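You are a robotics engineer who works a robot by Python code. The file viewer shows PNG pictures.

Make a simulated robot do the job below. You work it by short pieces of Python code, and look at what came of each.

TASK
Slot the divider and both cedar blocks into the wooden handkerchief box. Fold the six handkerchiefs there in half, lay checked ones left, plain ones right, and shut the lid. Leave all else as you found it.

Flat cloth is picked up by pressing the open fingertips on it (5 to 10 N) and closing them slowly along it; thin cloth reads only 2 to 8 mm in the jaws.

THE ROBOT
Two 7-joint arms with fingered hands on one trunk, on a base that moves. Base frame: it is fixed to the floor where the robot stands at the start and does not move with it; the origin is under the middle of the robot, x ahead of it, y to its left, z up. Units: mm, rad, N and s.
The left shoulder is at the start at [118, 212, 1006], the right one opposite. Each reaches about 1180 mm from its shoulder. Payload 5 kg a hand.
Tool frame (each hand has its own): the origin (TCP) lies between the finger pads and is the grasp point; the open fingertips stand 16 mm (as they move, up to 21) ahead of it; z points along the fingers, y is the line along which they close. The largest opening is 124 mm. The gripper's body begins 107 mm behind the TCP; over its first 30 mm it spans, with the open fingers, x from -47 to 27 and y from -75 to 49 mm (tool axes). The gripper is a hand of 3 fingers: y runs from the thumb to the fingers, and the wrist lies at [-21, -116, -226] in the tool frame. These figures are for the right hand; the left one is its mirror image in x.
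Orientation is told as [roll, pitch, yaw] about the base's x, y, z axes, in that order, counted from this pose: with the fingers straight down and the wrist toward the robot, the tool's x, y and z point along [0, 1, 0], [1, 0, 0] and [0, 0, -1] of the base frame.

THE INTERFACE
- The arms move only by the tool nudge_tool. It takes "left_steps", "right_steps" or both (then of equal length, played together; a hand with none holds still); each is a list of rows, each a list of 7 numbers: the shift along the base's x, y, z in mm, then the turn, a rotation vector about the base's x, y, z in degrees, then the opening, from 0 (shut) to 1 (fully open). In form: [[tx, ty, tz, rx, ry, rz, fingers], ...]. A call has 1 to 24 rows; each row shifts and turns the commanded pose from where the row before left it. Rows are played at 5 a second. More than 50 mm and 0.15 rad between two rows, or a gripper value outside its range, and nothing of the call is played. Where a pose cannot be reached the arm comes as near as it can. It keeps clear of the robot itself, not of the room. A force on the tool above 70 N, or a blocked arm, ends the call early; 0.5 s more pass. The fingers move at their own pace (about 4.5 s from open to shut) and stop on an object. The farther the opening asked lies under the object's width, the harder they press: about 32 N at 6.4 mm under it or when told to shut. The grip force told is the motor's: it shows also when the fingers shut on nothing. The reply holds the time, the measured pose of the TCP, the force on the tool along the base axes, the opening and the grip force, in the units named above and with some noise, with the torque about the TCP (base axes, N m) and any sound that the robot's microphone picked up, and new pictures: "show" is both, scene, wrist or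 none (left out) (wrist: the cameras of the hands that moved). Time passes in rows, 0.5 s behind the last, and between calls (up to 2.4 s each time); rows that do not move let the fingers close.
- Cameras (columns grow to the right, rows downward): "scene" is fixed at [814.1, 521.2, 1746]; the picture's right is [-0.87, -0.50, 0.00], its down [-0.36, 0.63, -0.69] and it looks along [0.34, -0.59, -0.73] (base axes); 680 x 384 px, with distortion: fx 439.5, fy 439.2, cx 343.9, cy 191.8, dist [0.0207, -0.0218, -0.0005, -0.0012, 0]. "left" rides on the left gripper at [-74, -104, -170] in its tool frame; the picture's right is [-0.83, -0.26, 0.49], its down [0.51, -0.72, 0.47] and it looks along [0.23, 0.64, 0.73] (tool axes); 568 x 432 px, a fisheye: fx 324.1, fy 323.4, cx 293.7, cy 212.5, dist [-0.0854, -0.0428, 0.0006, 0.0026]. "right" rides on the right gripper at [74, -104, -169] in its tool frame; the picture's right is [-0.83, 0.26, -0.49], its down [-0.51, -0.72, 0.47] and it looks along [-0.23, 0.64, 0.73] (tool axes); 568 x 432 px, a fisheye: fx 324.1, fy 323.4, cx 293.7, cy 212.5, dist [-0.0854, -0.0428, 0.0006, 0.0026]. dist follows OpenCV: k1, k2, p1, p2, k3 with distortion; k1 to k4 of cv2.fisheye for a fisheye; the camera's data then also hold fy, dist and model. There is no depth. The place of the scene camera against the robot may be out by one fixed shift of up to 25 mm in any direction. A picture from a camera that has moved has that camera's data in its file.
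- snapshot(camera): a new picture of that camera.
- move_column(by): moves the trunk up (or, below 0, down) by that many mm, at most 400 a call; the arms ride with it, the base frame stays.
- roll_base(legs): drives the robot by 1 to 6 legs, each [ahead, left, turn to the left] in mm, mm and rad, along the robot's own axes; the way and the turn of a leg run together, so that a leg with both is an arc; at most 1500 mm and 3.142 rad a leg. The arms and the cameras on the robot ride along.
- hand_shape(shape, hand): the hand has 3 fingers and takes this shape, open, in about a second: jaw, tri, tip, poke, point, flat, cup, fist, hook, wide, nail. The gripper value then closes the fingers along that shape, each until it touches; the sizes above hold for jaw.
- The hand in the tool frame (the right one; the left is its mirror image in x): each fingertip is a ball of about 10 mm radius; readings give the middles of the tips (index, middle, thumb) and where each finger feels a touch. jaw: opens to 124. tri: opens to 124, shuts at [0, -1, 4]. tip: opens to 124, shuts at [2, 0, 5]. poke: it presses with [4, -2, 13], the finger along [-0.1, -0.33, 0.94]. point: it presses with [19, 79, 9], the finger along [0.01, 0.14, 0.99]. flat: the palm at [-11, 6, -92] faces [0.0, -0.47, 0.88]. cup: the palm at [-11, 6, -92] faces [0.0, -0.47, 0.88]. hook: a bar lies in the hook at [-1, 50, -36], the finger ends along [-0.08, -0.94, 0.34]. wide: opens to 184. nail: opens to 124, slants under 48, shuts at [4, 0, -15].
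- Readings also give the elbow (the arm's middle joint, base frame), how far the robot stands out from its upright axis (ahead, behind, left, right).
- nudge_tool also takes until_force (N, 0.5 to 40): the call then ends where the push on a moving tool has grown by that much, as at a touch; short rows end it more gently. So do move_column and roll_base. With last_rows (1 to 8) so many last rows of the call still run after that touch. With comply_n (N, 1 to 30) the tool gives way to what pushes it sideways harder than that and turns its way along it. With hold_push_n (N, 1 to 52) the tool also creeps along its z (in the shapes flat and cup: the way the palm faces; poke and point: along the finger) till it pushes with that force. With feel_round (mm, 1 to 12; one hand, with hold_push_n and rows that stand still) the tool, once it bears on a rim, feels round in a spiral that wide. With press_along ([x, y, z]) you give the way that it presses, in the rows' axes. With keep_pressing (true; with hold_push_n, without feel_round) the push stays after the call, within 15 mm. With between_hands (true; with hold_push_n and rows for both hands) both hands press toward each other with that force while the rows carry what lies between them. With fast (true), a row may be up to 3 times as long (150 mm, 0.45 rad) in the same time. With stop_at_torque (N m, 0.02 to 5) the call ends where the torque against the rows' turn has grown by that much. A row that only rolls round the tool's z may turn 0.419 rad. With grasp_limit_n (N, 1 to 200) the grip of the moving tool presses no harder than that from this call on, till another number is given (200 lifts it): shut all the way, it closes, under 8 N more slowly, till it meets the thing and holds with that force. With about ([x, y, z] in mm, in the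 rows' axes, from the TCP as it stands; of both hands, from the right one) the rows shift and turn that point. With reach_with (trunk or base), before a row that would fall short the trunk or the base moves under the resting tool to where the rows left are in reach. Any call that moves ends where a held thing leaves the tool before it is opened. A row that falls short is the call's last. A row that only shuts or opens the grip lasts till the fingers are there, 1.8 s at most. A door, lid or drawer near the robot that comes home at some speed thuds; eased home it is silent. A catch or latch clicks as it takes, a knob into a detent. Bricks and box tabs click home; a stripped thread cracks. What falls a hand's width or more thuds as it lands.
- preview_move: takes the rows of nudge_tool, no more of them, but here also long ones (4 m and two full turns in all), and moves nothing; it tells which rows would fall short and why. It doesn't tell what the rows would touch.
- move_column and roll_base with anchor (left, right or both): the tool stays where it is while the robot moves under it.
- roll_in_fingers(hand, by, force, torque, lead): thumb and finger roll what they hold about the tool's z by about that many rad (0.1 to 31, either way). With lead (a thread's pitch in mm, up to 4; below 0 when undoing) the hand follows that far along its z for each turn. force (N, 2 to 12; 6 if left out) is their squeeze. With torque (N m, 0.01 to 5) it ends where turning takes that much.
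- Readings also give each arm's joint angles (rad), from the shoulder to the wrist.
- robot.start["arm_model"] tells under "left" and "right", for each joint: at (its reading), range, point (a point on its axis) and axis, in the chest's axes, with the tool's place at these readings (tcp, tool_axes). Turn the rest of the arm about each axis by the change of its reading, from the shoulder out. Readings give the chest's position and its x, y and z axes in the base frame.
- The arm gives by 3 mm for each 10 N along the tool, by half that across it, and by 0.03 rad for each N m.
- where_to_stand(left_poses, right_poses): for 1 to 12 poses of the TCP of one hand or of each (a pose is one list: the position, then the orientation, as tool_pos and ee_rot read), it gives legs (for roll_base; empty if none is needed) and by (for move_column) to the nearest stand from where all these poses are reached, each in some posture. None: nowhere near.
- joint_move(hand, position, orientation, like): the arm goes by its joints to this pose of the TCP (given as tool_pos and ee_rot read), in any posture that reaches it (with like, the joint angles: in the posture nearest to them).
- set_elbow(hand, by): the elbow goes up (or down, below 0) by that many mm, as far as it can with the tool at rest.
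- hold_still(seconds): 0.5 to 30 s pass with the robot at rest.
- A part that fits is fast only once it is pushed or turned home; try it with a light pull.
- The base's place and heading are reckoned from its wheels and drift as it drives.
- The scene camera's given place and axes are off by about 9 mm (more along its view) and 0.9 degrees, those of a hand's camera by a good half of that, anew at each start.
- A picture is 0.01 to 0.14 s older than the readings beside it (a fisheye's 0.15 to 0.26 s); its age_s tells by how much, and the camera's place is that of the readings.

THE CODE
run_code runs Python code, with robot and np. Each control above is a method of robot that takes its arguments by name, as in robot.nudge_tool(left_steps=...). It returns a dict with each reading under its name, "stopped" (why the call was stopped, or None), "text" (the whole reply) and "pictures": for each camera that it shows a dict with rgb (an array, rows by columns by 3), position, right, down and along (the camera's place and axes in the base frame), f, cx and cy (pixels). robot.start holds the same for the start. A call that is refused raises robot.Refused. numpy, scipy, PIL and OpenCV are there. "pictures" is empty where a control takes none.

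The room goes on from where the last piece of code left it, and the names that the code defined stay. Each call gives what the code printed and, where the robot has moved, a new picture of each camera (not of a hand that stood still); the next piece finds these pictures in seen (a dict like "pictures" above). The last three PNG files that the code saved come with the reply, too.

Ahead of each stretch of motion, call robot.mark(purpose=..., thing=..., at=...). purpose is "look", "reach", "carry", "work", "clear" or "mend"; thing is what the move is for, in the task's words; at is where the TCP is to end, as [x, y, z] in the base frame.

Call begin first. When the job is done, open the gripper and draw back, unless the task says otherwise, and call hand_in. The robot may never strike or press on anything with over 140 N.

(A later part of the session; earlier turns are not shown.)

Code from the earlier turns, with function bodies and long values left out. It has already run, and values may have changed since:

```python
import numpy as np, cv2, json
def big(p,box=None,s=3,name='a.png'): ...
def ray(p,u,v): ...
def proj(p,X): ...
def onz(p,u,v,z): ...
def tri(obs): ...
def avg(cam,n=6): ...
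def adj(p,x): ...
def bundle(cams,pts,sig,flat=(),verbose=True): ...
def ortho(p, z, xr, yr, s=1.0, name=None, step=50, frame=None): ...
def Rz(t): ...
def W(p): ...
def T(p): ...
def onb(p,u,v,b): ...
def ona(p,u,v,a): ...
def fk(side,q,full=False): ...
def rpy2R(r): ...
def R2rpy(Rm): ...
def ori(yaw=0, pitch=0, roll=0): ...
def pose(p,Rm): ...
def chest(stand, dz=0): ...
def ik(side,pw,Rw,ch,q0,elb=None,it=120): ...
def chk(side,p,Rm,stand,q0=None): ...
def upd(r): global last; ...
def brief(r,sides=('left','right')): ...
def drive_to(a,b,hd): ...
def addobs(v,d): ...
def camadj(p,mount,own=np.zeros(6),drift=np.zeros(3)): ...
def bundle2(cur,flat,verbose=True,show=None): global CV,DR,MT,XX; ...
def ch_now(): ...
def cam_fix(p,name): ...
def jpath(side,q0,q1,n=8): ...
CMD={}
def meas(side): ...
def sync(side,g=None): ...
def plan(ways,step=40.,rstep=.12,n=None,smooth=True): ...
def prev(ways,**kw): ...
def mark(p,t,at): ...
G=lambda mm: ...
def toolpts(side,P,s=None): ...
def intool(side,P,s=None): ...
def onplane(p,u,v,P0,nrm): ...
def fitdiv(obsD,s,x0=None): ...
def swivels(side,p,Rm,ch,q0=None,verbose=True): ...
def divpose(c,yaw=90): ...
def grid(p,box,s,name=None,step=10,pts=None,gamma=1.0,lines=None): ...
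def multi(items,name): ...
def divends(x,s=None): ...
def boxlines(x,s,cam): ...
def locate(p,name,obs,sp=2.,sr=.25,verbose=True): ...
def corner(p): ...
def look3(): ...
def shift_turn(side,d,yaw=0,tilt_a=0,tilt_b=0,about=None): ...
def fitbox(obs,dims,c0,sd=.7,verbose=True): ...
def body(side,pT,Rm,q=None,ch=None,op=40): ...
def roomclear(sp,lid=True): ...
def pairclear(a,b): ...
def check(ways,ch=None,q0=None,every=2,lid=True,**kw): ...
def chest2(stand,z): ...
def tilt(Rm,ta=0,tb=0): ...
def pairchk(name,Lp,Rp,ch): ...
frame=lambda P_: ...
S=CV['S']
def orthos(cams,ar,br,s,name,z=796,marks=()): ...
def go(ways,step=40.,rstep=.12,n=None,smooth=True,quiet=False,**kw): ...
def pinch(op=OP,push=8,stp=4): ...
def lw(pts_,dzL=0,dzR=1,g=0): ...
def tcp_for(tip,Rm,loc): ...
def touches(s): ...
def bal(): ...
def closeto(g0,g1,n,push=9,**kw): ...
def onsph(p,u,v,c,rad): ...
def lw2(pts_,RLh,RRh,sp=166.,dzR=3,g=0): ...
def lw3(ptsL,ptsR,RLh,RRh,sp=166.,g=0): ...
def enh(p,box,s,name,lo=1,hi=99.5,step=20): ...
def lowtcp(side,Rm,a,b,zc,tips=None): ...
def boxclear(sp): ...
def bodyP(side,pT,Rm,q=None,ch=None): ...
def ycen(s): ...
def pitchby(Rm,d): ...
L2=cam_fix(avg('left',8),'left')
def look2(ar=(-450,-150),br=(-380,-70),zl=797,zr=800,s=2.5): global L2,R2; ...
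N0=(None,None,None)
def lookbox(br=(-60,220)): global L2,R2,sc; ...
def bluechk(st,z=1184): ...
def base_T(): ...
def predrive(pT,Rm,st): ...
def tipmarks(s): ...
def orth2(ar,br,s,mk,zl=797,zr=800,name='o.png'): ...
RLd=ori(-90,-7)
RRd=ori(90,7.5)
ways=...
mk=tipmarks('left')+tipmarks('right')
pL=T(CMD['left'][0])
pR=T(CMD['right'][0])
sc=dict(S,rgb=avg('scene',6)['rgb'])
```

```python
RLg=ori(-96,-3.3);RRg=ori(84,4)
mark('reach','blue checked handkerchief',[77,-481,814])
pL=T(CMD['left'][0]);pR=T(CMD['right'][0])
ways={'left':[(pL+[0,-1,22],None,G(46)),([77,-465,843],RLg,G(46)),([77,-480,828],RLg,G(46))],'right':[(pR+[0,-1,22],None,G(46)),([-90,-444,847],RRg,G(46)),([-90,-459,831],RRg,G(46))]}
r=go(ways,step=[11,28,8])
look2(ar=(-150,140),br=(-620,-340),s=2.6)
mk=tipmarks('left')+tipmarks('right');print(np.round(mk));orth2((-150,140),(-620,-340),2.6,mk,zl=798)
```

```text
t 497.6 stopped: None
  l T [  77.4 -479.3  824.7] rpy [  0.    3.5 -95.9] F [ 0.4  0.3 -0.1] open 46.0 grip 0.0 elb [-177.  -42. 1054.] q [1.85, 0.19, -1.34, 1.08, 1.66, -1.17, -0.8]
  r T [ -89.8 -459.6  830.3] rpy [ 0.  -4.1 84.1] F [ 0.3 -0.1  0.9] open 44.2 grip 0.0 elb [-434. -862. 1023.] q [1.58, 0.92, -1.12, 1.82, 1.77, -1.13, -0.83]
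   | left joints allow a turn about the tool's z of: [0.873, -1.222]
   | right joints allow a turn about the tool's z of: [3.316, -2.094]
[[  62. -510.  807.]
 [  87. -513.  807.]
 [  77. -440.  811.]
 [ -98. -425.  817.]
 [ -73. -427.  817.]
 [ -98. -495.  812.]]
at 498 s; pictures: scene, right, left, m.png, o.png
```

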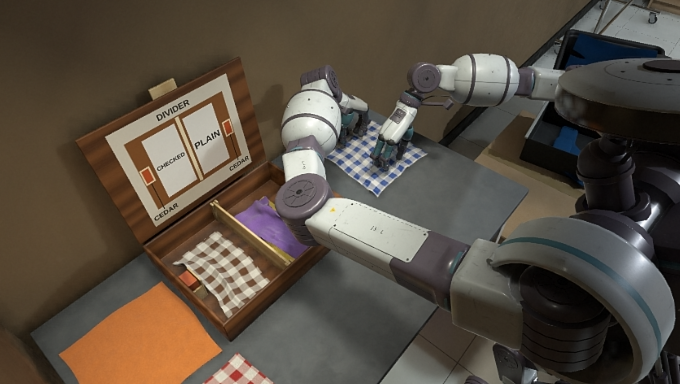

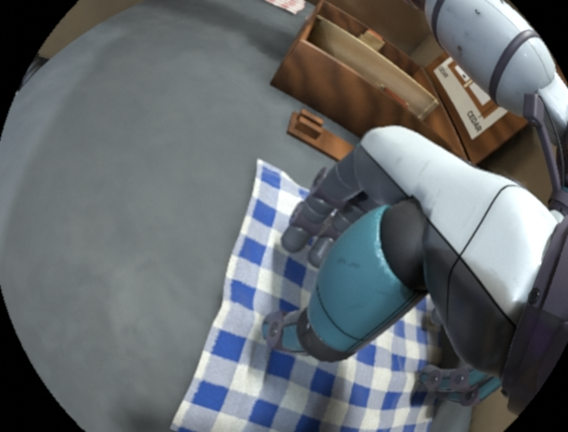

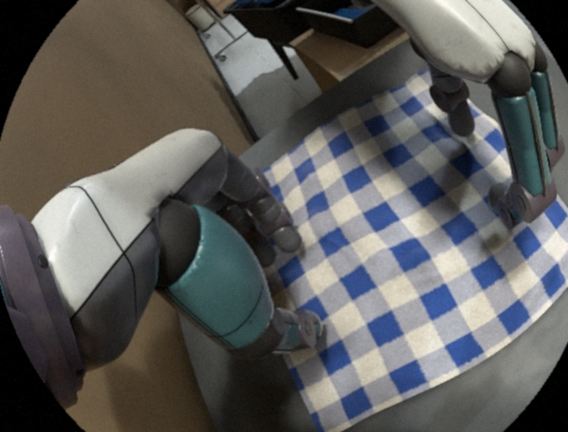

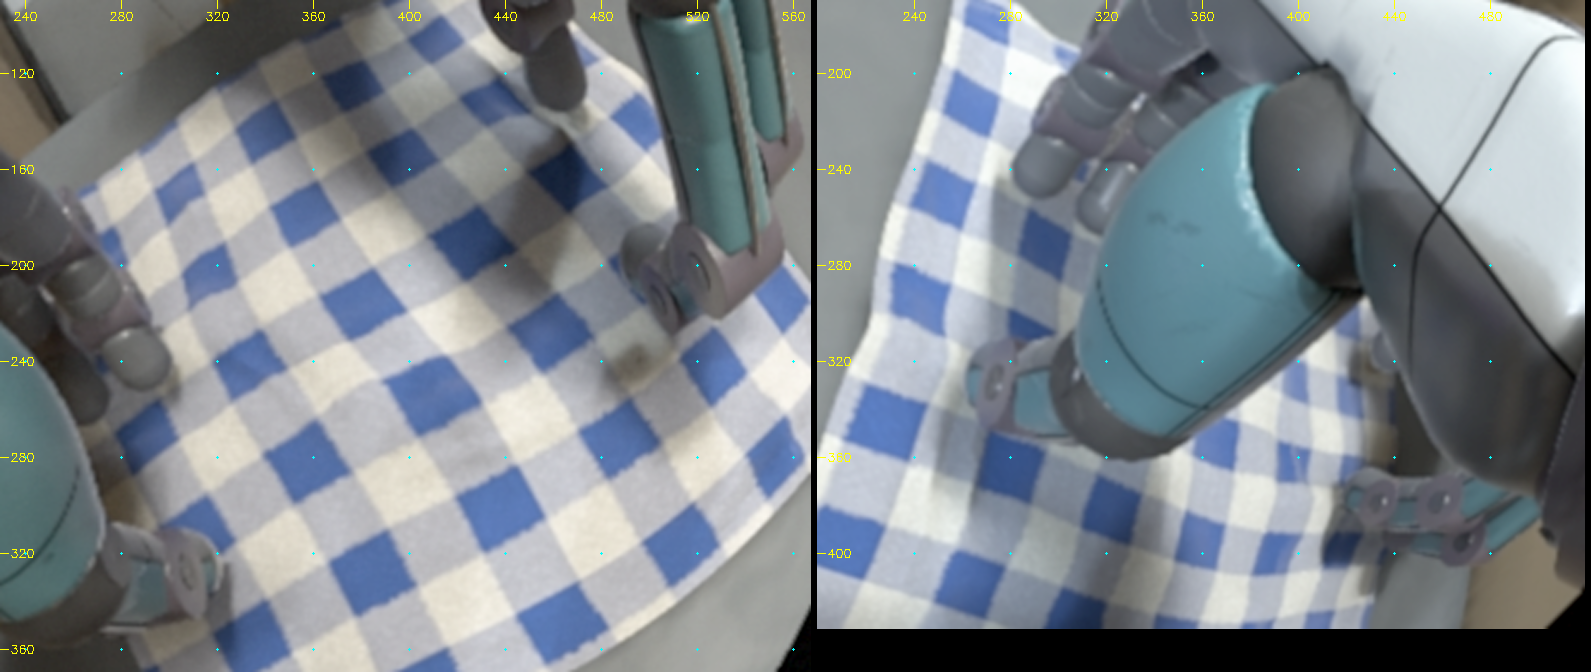

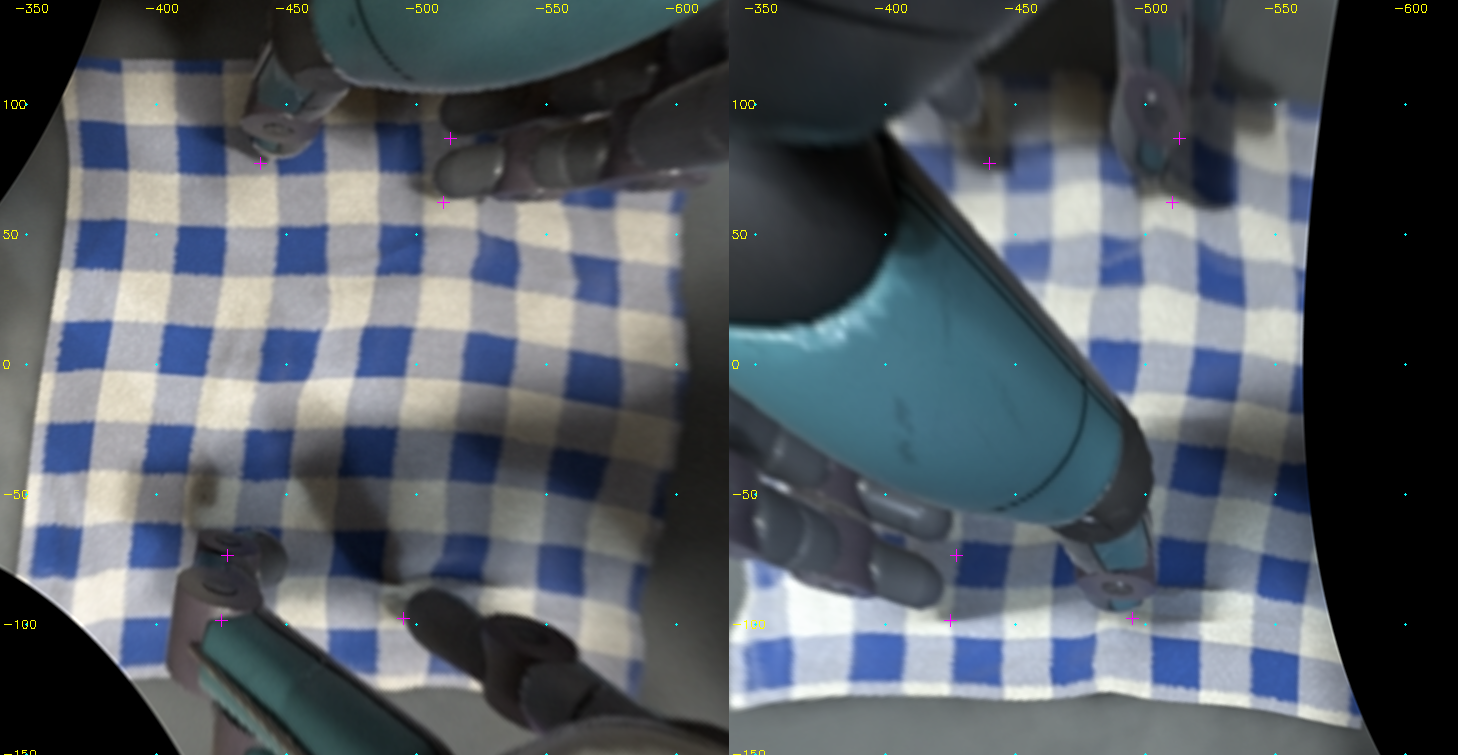

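```python
r=go({'left':[([77,-480,819],None,None)],'right':[([-90,-456.5,823],None,None)]},n=[2],quiet=True)
r=go({'left':[N0],'right':[N0]},n=[5],hold_push_n=7,press_along=[0,0,-1],quiet=True);bal()
mark('work','blue checked handkerchief',[81,-455,814])
pL=T(CMD['left'][0]);pR=T(CMD['right'][0])
r=go({'left':[(pL+[4,26,0],None,None)],'right':[(pR+[0.5,23,0],None,None)]},step=5,hold_push_n=7,press_along=[0,0,-1]);bal()
look2(ar=(-150,140),br=(-620,-340),s=2.6)
mk=tipmarks('left')+tipmarks('right');print(np.round(mk));orth2((-150,140),(-620,-340),2.6,mk,zl=798)
```

```text
left F [ 3.4 -0.4 -8.2] load centre y 33 [True, False, False] open 46.2  [[-6.9, 32.0, 4.4], [16.0, 32.1, 4.6], [-0.3, -33.8, 2.5]]
right F [-0.3  0.1 -6.1] load centre y -47 [False, False, True] open 45.5  [[8.6, 33.3, 5.3], [-15.1, 31.6, 5.0], [0.5, -33.9, 3.7]]
t 501.5 stopped: None
  l T [  81.5 -456.   814.1] rpy [  0.1   2.8 -95.9] F [ 0.1 -3.2  5.9] open 46.8 grip 0.1 elb [-180.  -22. 1043.] q [1.83, 0.23, -1.32, 1.1, 1.66, -1.17, -0.83]
  r T [ -89.4 -435.7  818.2] rpy [-0.1 -3.7 84. ] F [ 0.2 -2.7  4.8] open 43.2 grip 0.0 elb [-422. -849. 1012.] q [1.57, 0.88, -1.13, 1.83, 1.72, -1.12, -0.79]
   | left_touch: [[-13.9, 33.5, 16.1], -, -]
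   | right_touch: [-, -, [4.4, -35.9, 16.7]]
   | left joints allow a turn about the tool's z of: [0.873, -1.396]
   | right joints allow a turn about the tool's z of: [3.142, -2.618]
left F [ 0.4  2.9 -6. ] load centre y 34 [True, False, False] open 46.8  [[-8.4, 32.0, 5.3], [16.0, 32.1, 4.6], [0.5, -35.4, 3.2]]
right F [-0.5 -2.4 -5. ] load centre y -38 [False, False, True] open 43.2  [[8.6, 33.3, 5.3], [-15.1, 31.6, 5.0], [0.2, -30.4, 4.2]]
[[  66. -488.  796.]
 [  91. -490.  796.]
 [  82. -417.  800.]
 [ -98. -402.  804.]
 [ -73. -404.  804.]
 [ -97. -471.  800.]]
at 502 s; pictures: scene, right, left, m.png, o.png
```

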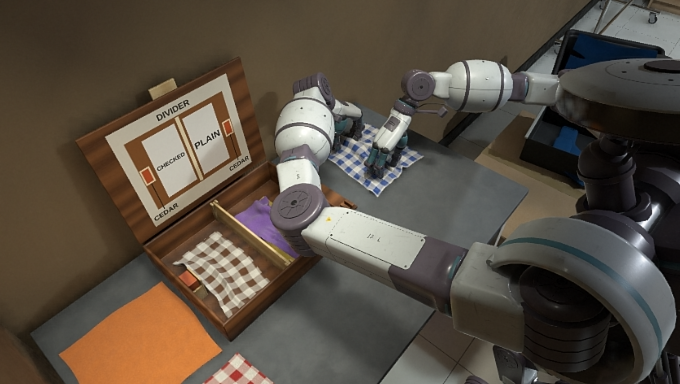

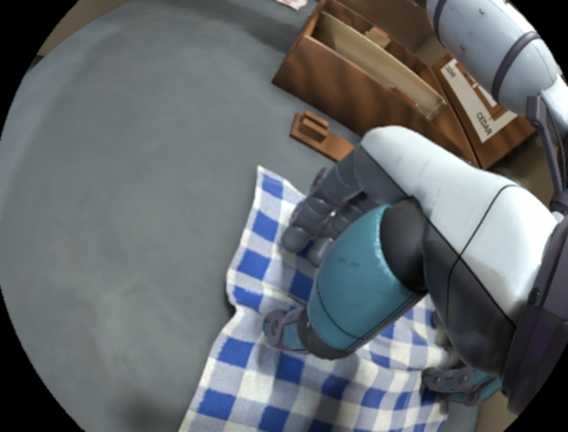

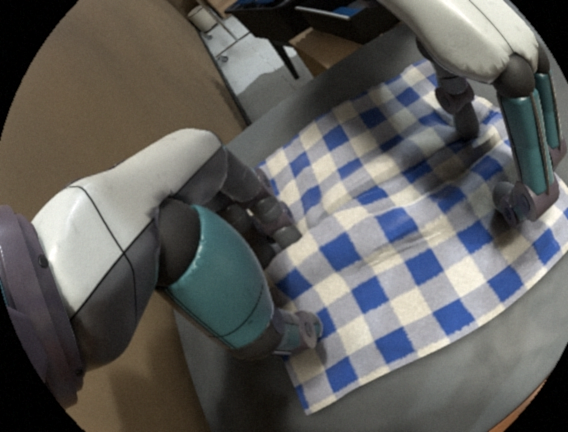

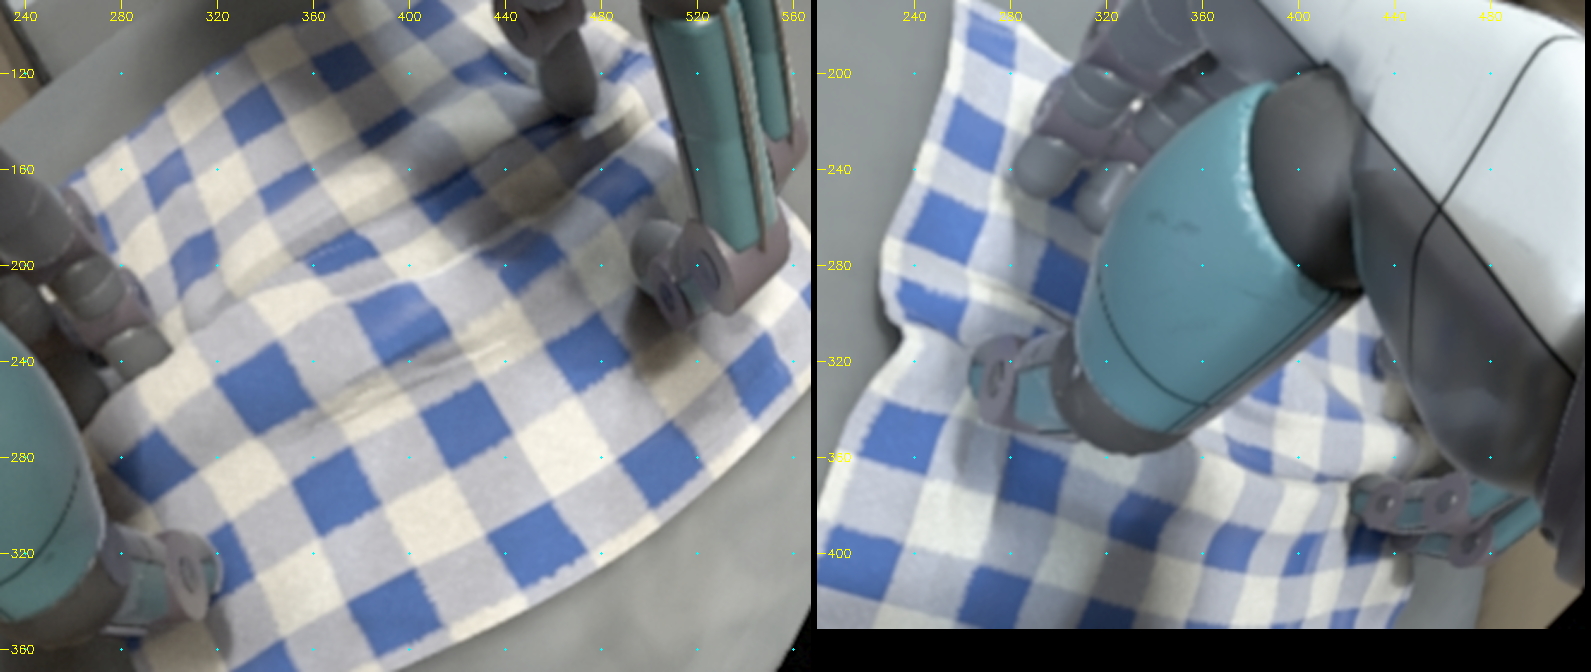

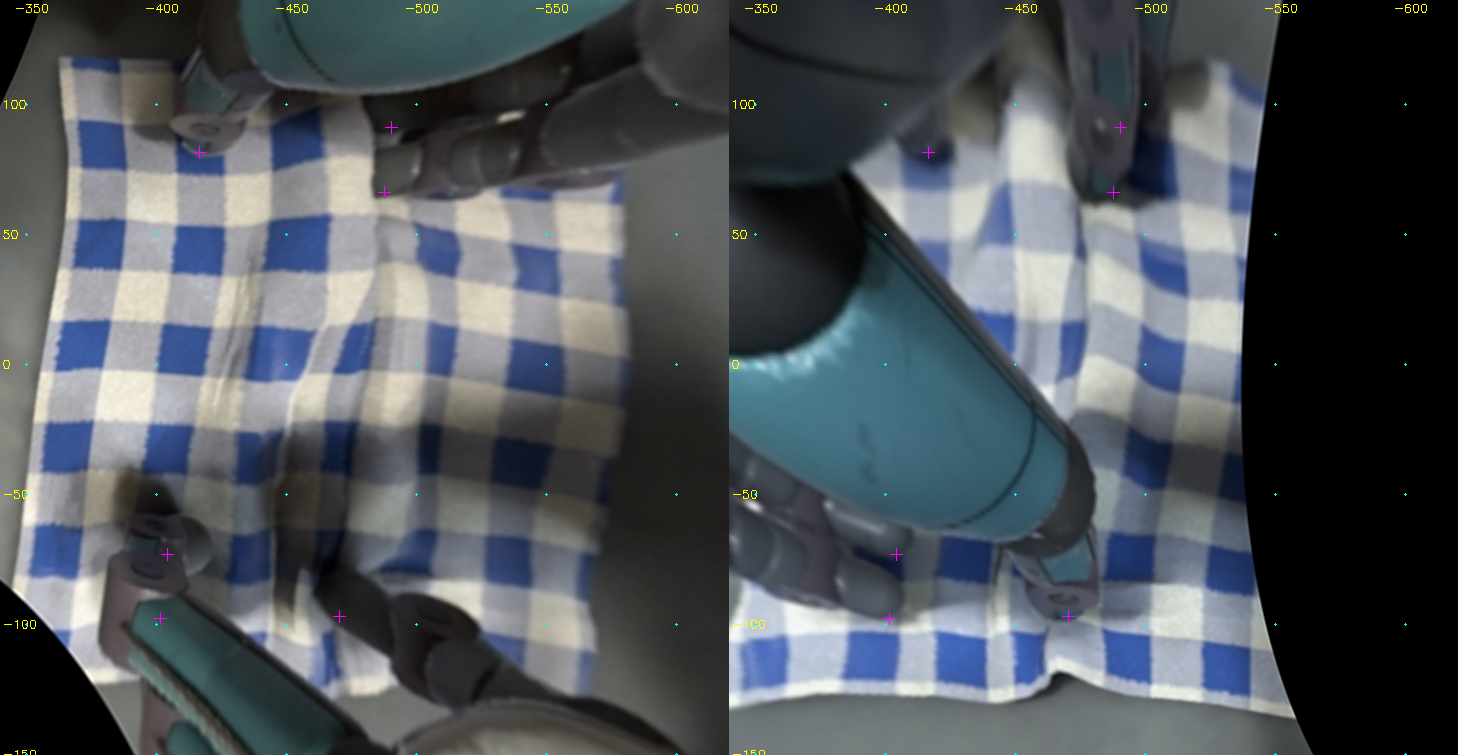

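```python
pL=T(CMD['left'][0]);pR=T(CMD['right'][0])
r=go({'left':[(pL+[2,5,0],None,None)],'right':[(pR+[-1,14,0],None,None)]},step=4,hold_push_n=7,press_along=[0,0,-1]);bal()
look2(ar=(-150,140),br=(-620,-340),s=2.6)
mk=tipmarks('left')+tipmarks('right');print(np.round(mk));orth2((-150,140),(-620,-340),2.6,mk,zl=798)
sc=dict(S,rgb=avg('scene',8)['rgb']);multi([(sc,(325,110,440,205),8,dict(step=10,gamma=.9))],'s.png')
```

```text
t 502.8 stopped: None
  l T [  82.7 -450.7  813.9] rpy [  0.1   2.8 -96. ] F [-1.8 -1.3  6.8] open 47.8 grip 0.0 elb [-181.  -20. 1043.] q [1.83, 0.23, -1.31, 1.1, 1.66, -1.18, -0.84]
  r T [ -90.2 -421.5  817.8] rpy [-0.2 -3.5 84.1] F [ 1.  -4.1  6.7] open 46.6 grip 0.0 elb [-415. -843. 1009.] q [1.57, 0.86, -1.14, 1.83, 1.7, -1.11, -0.76]
   | left_touch: [[-14.0, 33.9, 16.1], -, -]
   | right_touch: [-, -, [5.2, -39.0, 16.2]]
   | left joints allow a turn about the tool's z of: [0.873, -1.222]
   | right joints allow a turn about the tool's z of: [3.142, -1.92]
left F [-1.6  1.1 -6.9] load centre y 45 [True, False, False] open 47.8  [[-7.9, 33.3, 4.3], [16.0, 32.1, 4.6], [-0.3, -34.5, 2.5]]
right F [-1.4 -3.6 -6.9] load centre y -34 [False, False, True] open 46.6  [[8.6, 33.3, 5.3], [-15.1, 31.6, 5.0], [-0.6, -35.0, 3.2]]
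[[  67. -483.  796.]
 [  92. -485.  796.]
 [  83. -411.  800.]
 [ -99. -386.  804.]
 [ -74. -388.  804.]
 [ -98. -458.  799.]]
at 503 s; pictures: scene, right, left, m.png, o.png, s.png
```

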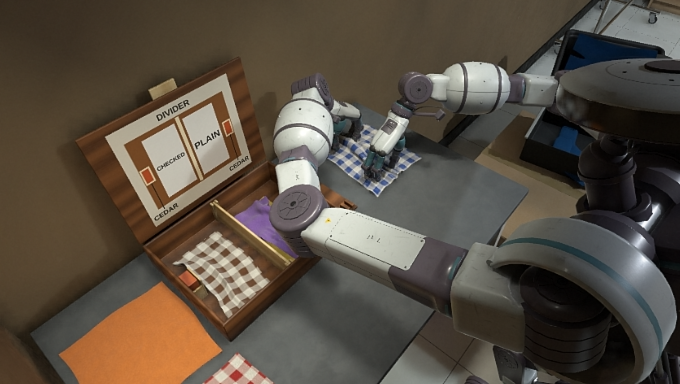

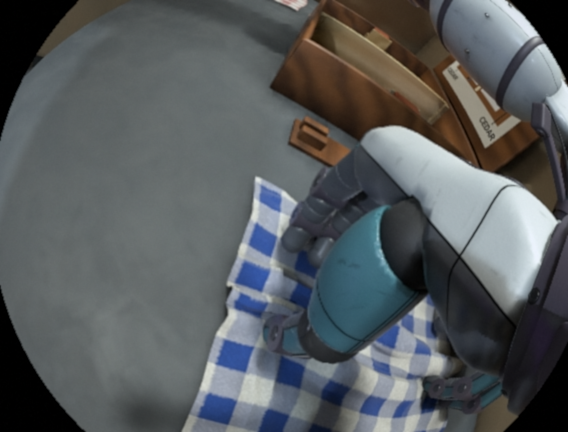

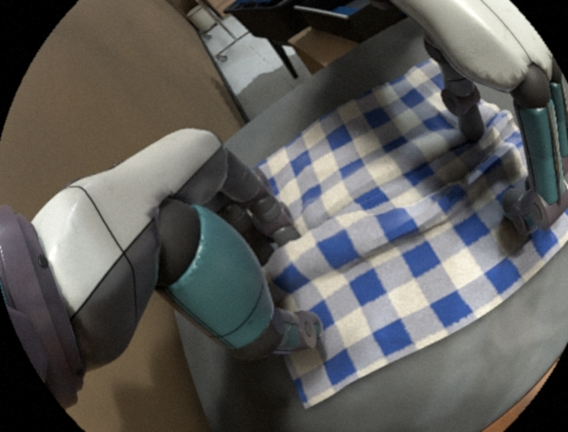

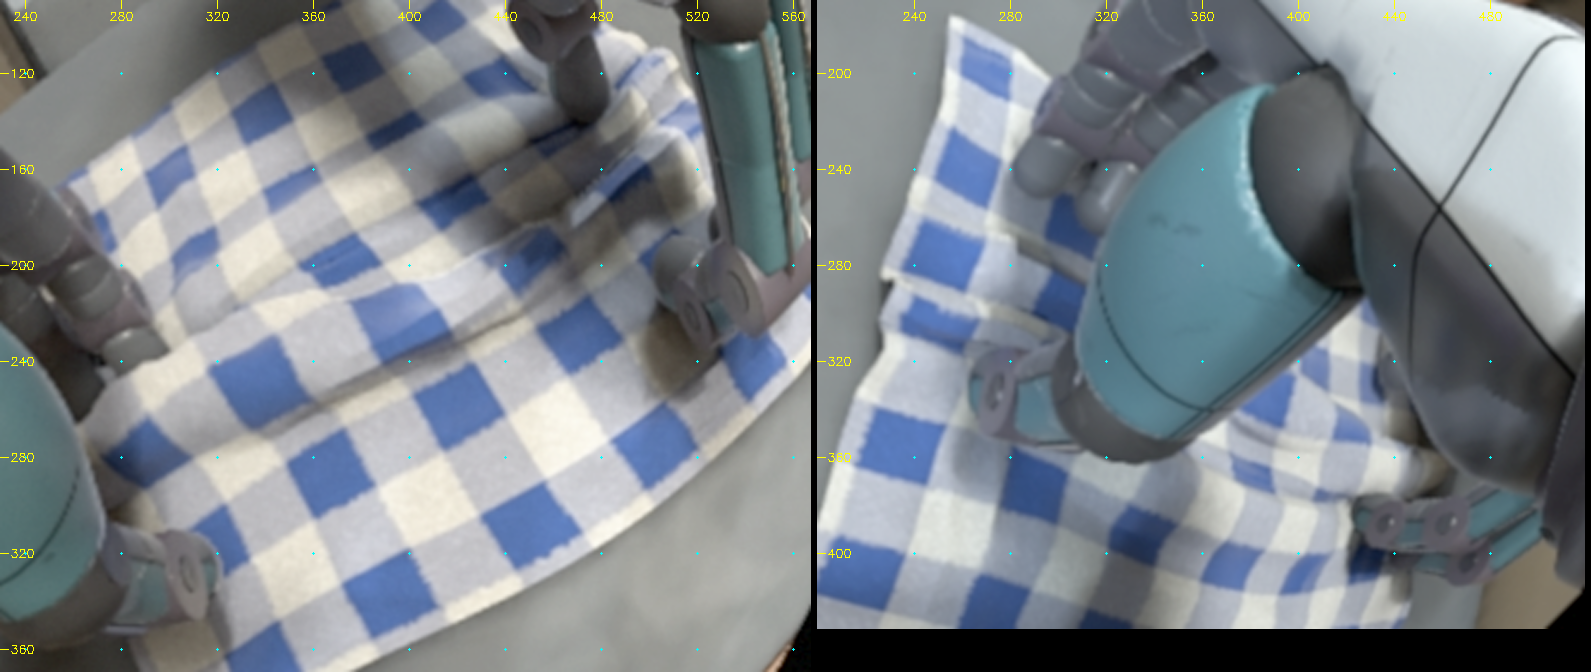

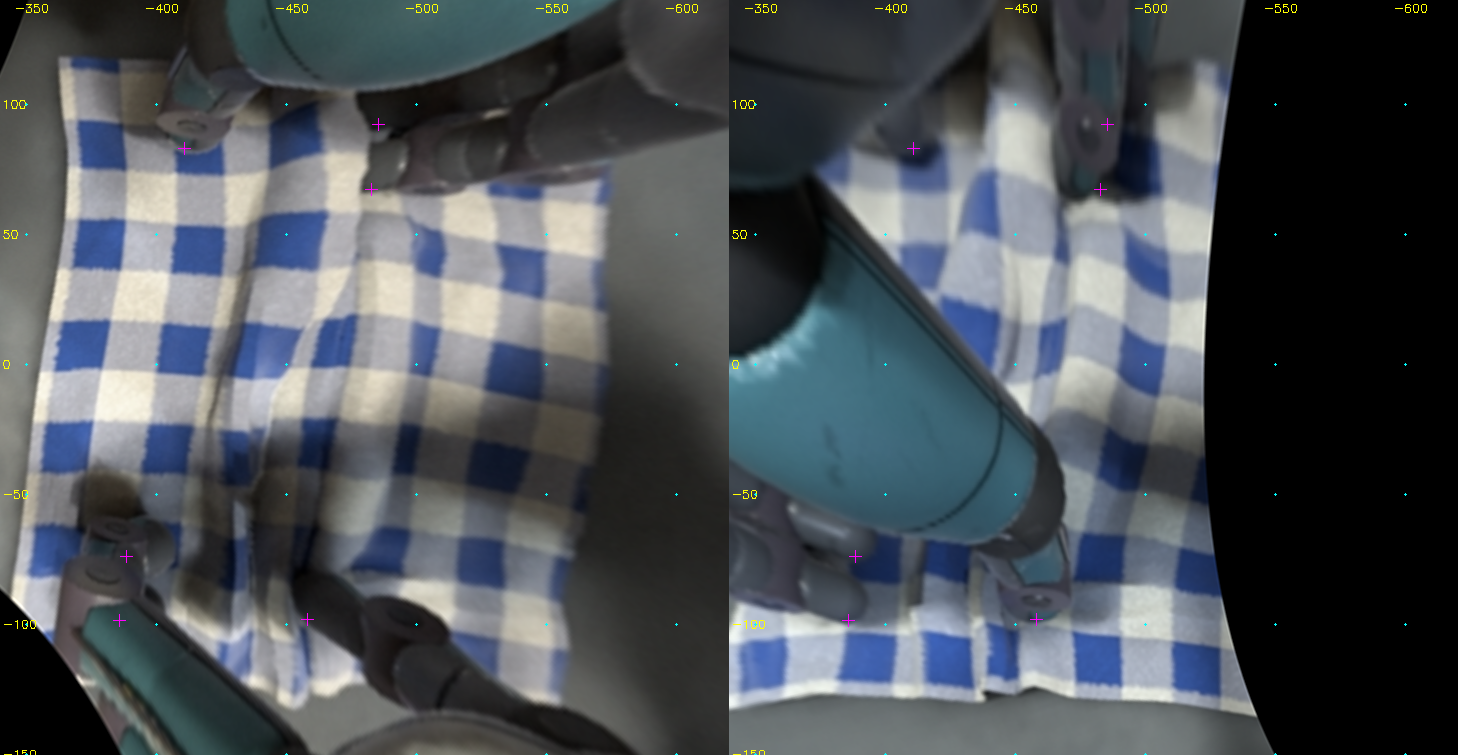

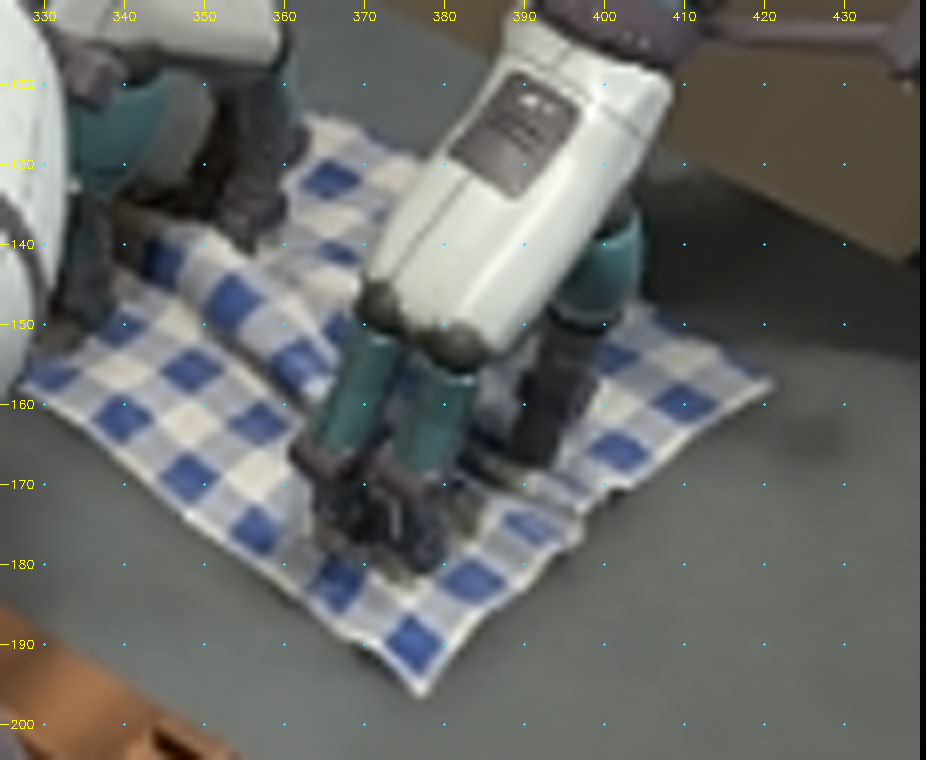

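```python
RL0=ori(-96,0.);RR0=ori(84,.3)
mark('reach','blue checked handkerchief',[80,-464,813])
pL=T(CMD['left'][0]);pR=T(CMD['right'][0])
ways={'left':[(pL+[0,-1,26],None,G(46)),([80,-464,843],RL0,G(22))],'right':[(pR+[0,-1,26],None,G(46)),([-88,-438,850],RR0,G(24))]}
r=go(ways,n=[3,5])
look2(ar=(-150,140),br=(-620,-340),s=2.6)
mk=tipmarks('left')+tipmarks('right');print(np.round(mk));orth2((-150,140),(-620,-340),2.6,mk,zl=798)
```

```text
t 504.9 stopped: None
  l T [  80.8 -463.3  839.7] rpy [  0.    0.1 -95.9] F [0.1 0.5 0.1] open 21.6 grip 0.1 elb [-180.  -20. 1046.] q [1.83, 0.23, -1.27, 1.12, 1.68, -1.18, -0.83]
  r T [ -88.1 -438.8  848.8] rpy [ 0.  -0.5 84.1] F [0.3 0.1 0.7] open 25.4 grip 0.1 elb [-411. -848. 1026.] q [1.62, 0.87, -1.12, 1.84, 1.7, -1.19, -0.73]
   | left joints allow a turn about the tool's z of: [0.873, -1.222]
   | right joints allow a turn about the tool's z of: [3.142, -2.094]
[[  67. -483.  824.]
 [  92. -486.  824.]
 [  80. -437.  824.]
 [ -98. -414.  833.]
 [ -73. -417.  833.]
 [ -95. -466.  833.]]
at 505 s; pictures: scene, right, left, m.png, o.png
```

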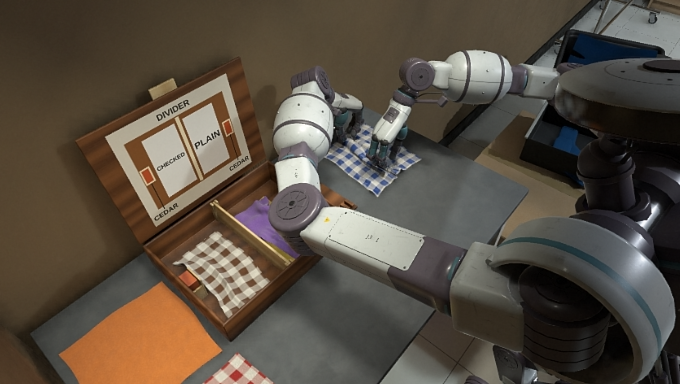

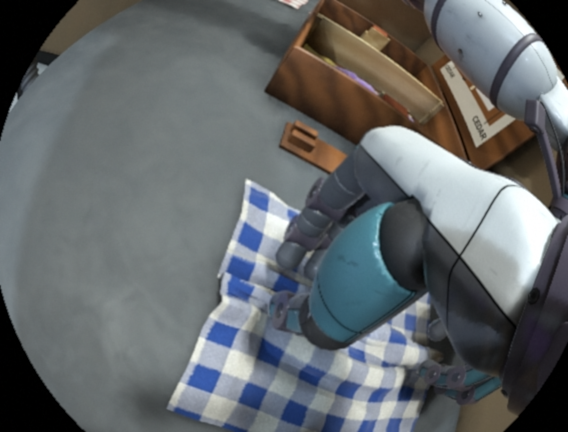

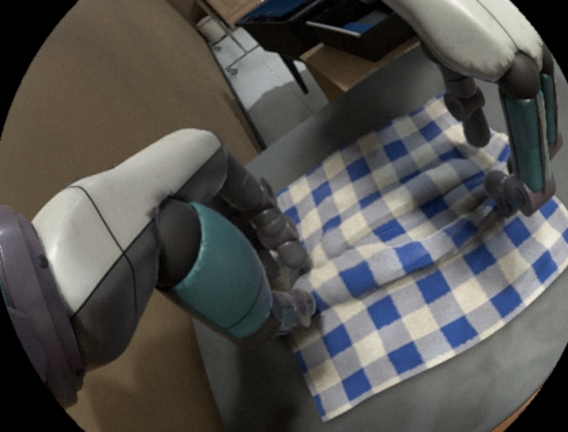

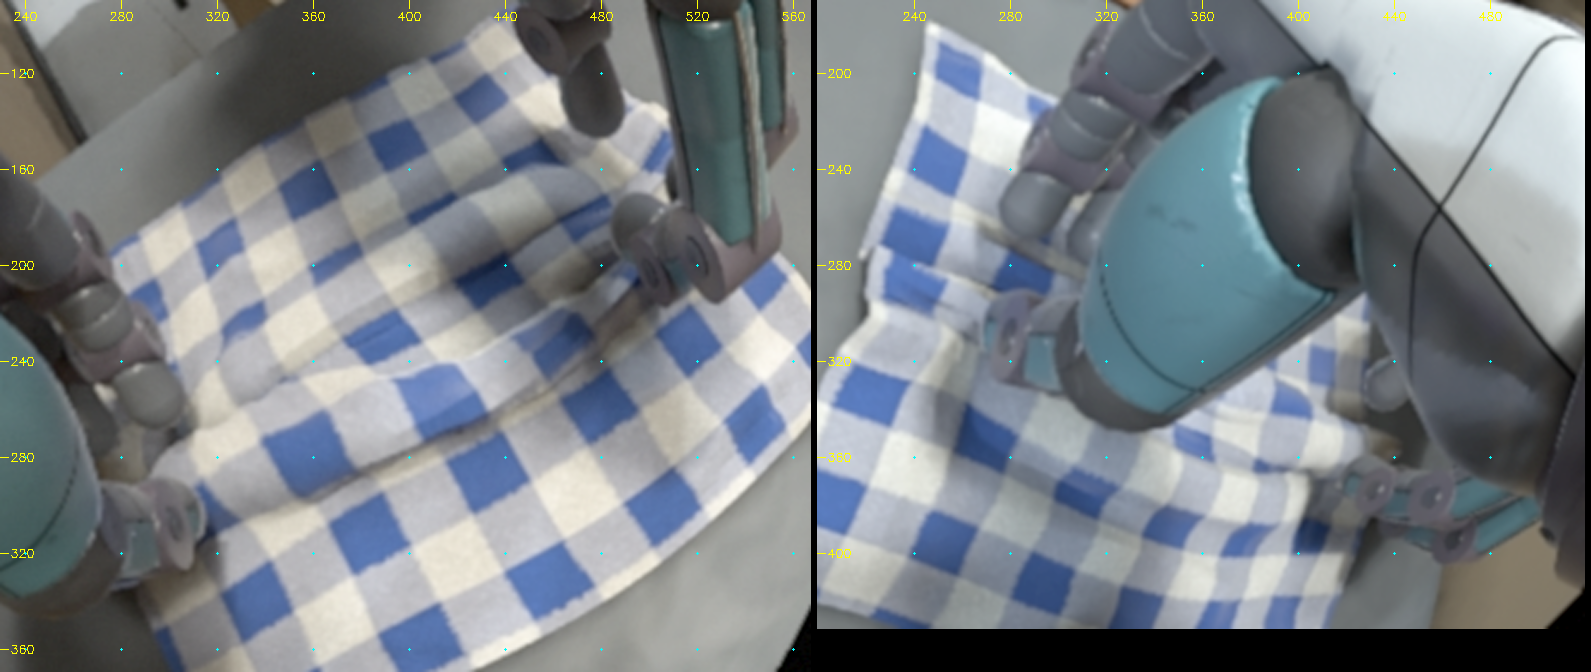

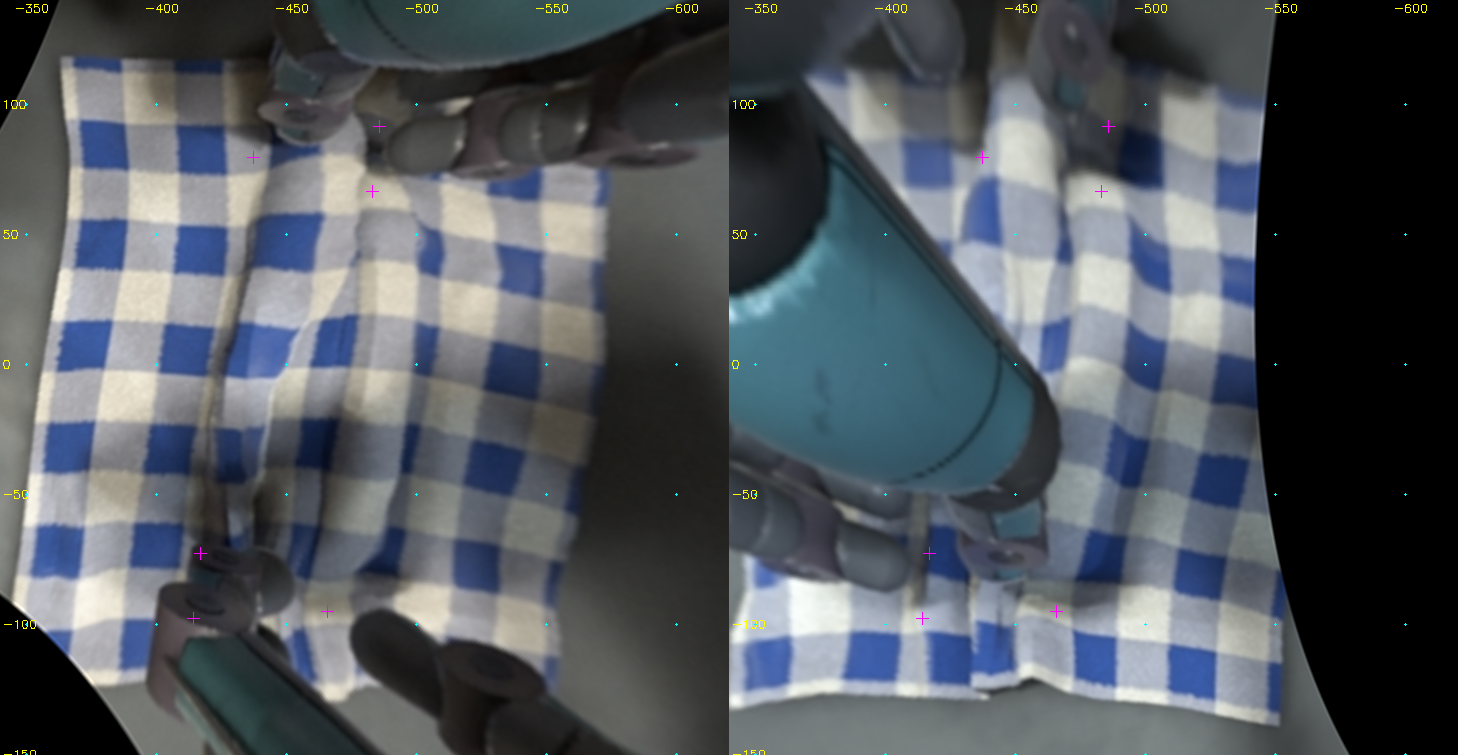

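```python
r=go({'left':[([80,-465.5,818],None,None)]},step=6,quiet=True)
r=go({'left':[N0]},n=[4],hold_push_n=4,quiet=True);bal()
mark('work','blue checked handkerchief',[80,-465,813])
r=go({'left':[(None,None,0)]},n=[10],hold_push_n=4,grasp_limit_n=7.5);bal()
look2(ar=(-150,140),br=(-620,-340),s=2.6)
```

```text
left F [-0.1 -0.6 -3. ] load centre y 41 [False, False, False] open 23.8  [[-7.8, 20.4, 5.4], [16.6, 19.3, 4.8], [0.1, -21.6, 4.0]]
right F [-0.5 -0.2 -0.7] load centre y nan [False, False, False] open 25.8  [[9.3, 21.3, 4.1], [-14.5, 21.0, 4.4], [0.2, -23.7, 2.9]]
t 511.3 stopped: None
  l T [  80.  -465.2  812.4] rpy [  0.    0.2 -95.9] F [-0.1  0.4  4.2] open 0.0 grip 7.7 elb [-184.  -25. 1035.] q [1.8, 0.22, -1.29, 1.1, 1.67, -1.16, -0.86]
   | left_mean force: [-0.01, 0.97, 4.03]
   | left_touch: [-, -, [-3.5, -19.5, 15.7]]
   | right_mean force: [0.45, -0.24, 0.86]
   | left joints allow a turn about the tool's z of: [0.873, -1.745]
left F [-0.1 -0.4 -4.2] load centre y -18 [False, False, True] open 0.0  [[-9.0, 1.7, 4.9], [16.4, 3.4, 3.9], [-0.4, -15.1, 4.8]]
right F [-0.4 -0.1 -0.7] load centre y nan [False, False, False] open 25.8  [[9.3, 21.3, 4.1], [-14.5, 21.0, 4.4], [0.2, -23.7, 2.9]]
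at 511 s; pictures: scene, left, m.png, o.png
```

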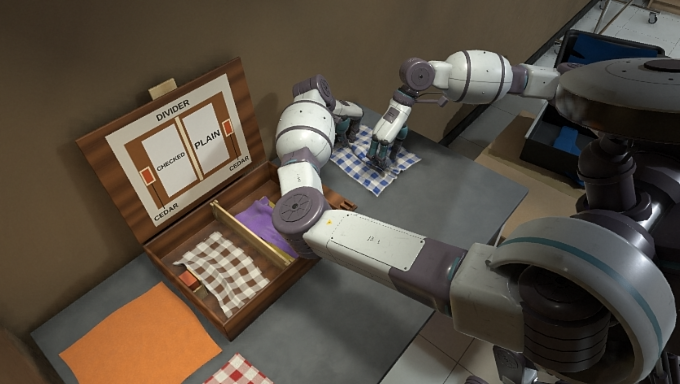

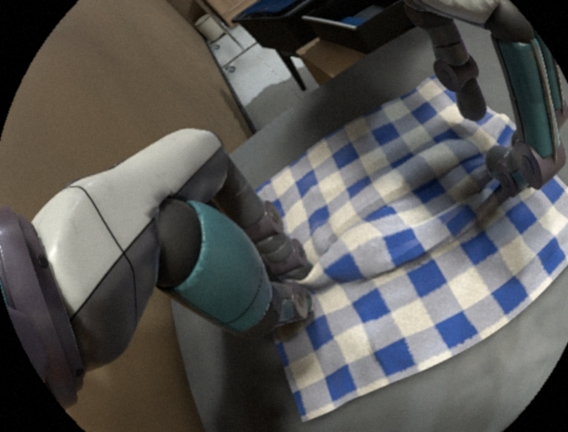

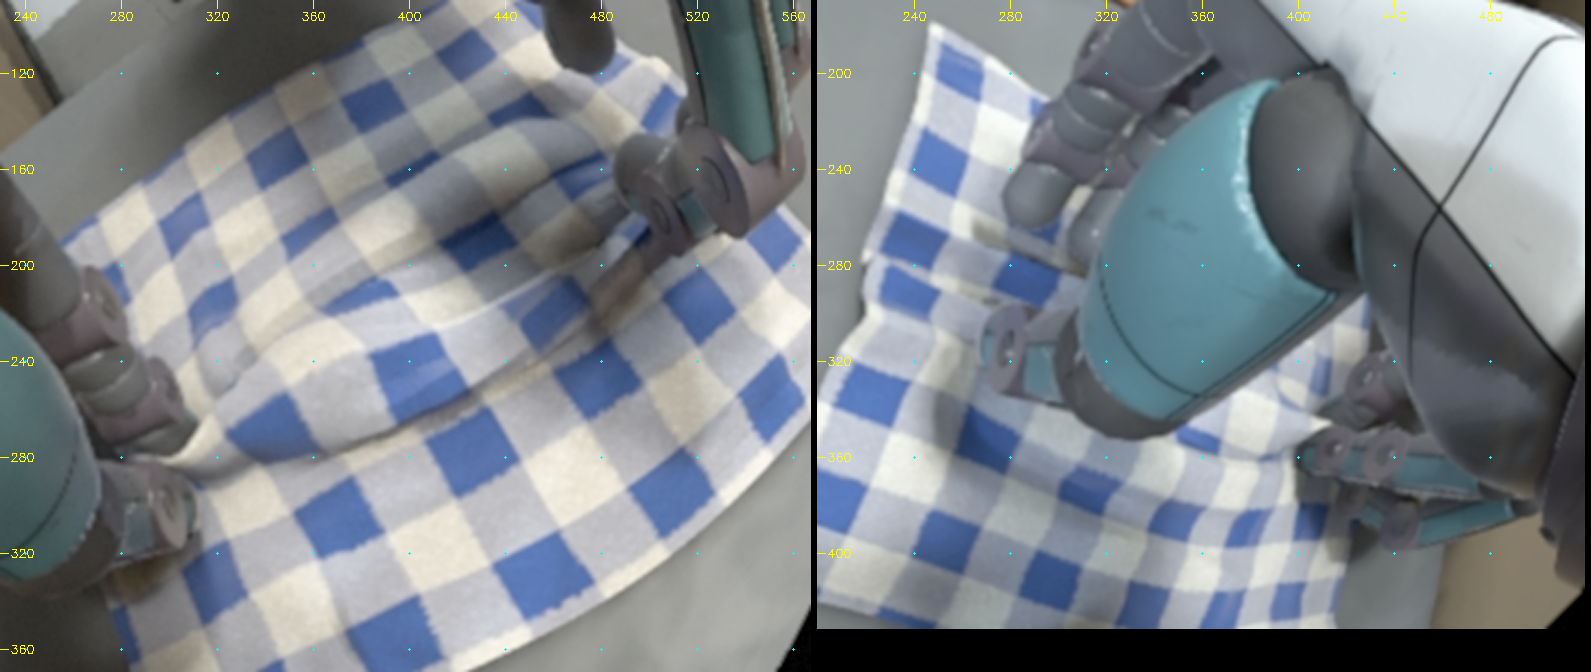

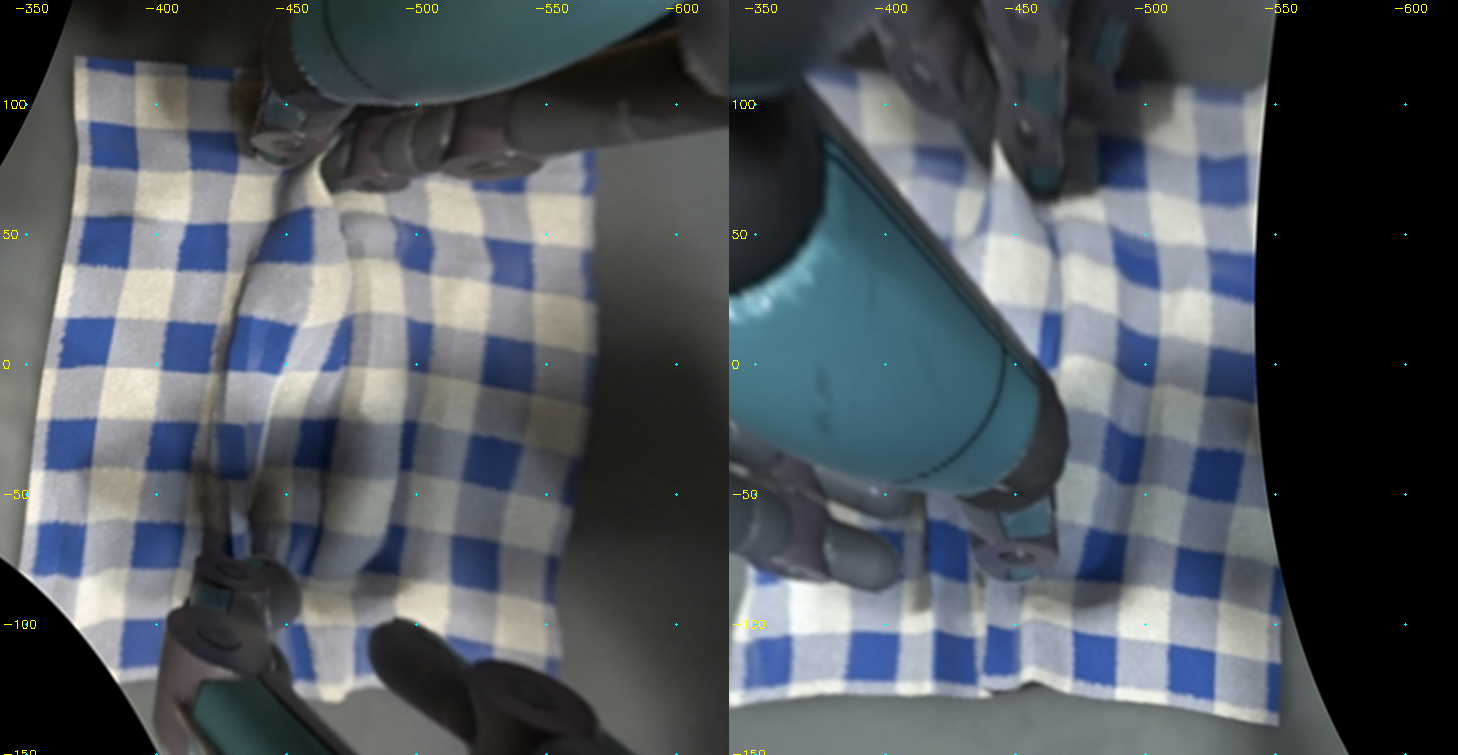

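```python
mark('work','blue checked handkerchief',[92,-463,872])
r=go({'left':[([81,-464,832],None,0),([92,-463,872],None,0)]},step=[6,9]);bal()
look2(ar=(-150,140),br=(-620,-340),s=2.6)
mk=tipmarks('right');print(np.round(mk));orth2((-150,140),(-620,-340),2.6,mk,zl=798)
sc=dict(S,rgb=avg('scene',8)['rgb']);multi([(sc,(325,100,440,205),8,dict(step=10,gamma=.9))],'s.png')
```

```text
t 513.6 stopped: None
  l T [  91.7 -462.9  871.5] rpy [ -0.1   0.1 -96. ] F [ 0.2  0.4 -0.3] open 0.0 grip 7.7 elb [-176.  -27. 1062.] q [1.86, 0.22, -1.24, 1.09, 1.68, -1.23, -0.84]
   | left joints allow a turn about the tool's z of: [0.873, -1.396]
left F [ 0.2 -0.5  0.3] load centre y nan [False, False, False] open 0.0  [[-9.0, 1.7, 4.9], [16.4, 3.4, 3.9], [-0.4, -15.1, 4.8]]
right F [-0.4 -0.1 -0.8] load centre y nan [False, False, False] open 25.8  [[9.3, 21.3, 4.1], [-14.5, 21.0, 4.4], [0.2, -23.7, 2.9]]
[[ -98. -414.  833.]
 [ -73. -417.  833.]
 [ -95. -466.  833.]]
at 514 s; pictures: scene, left, m.png, o.png, s.png
```

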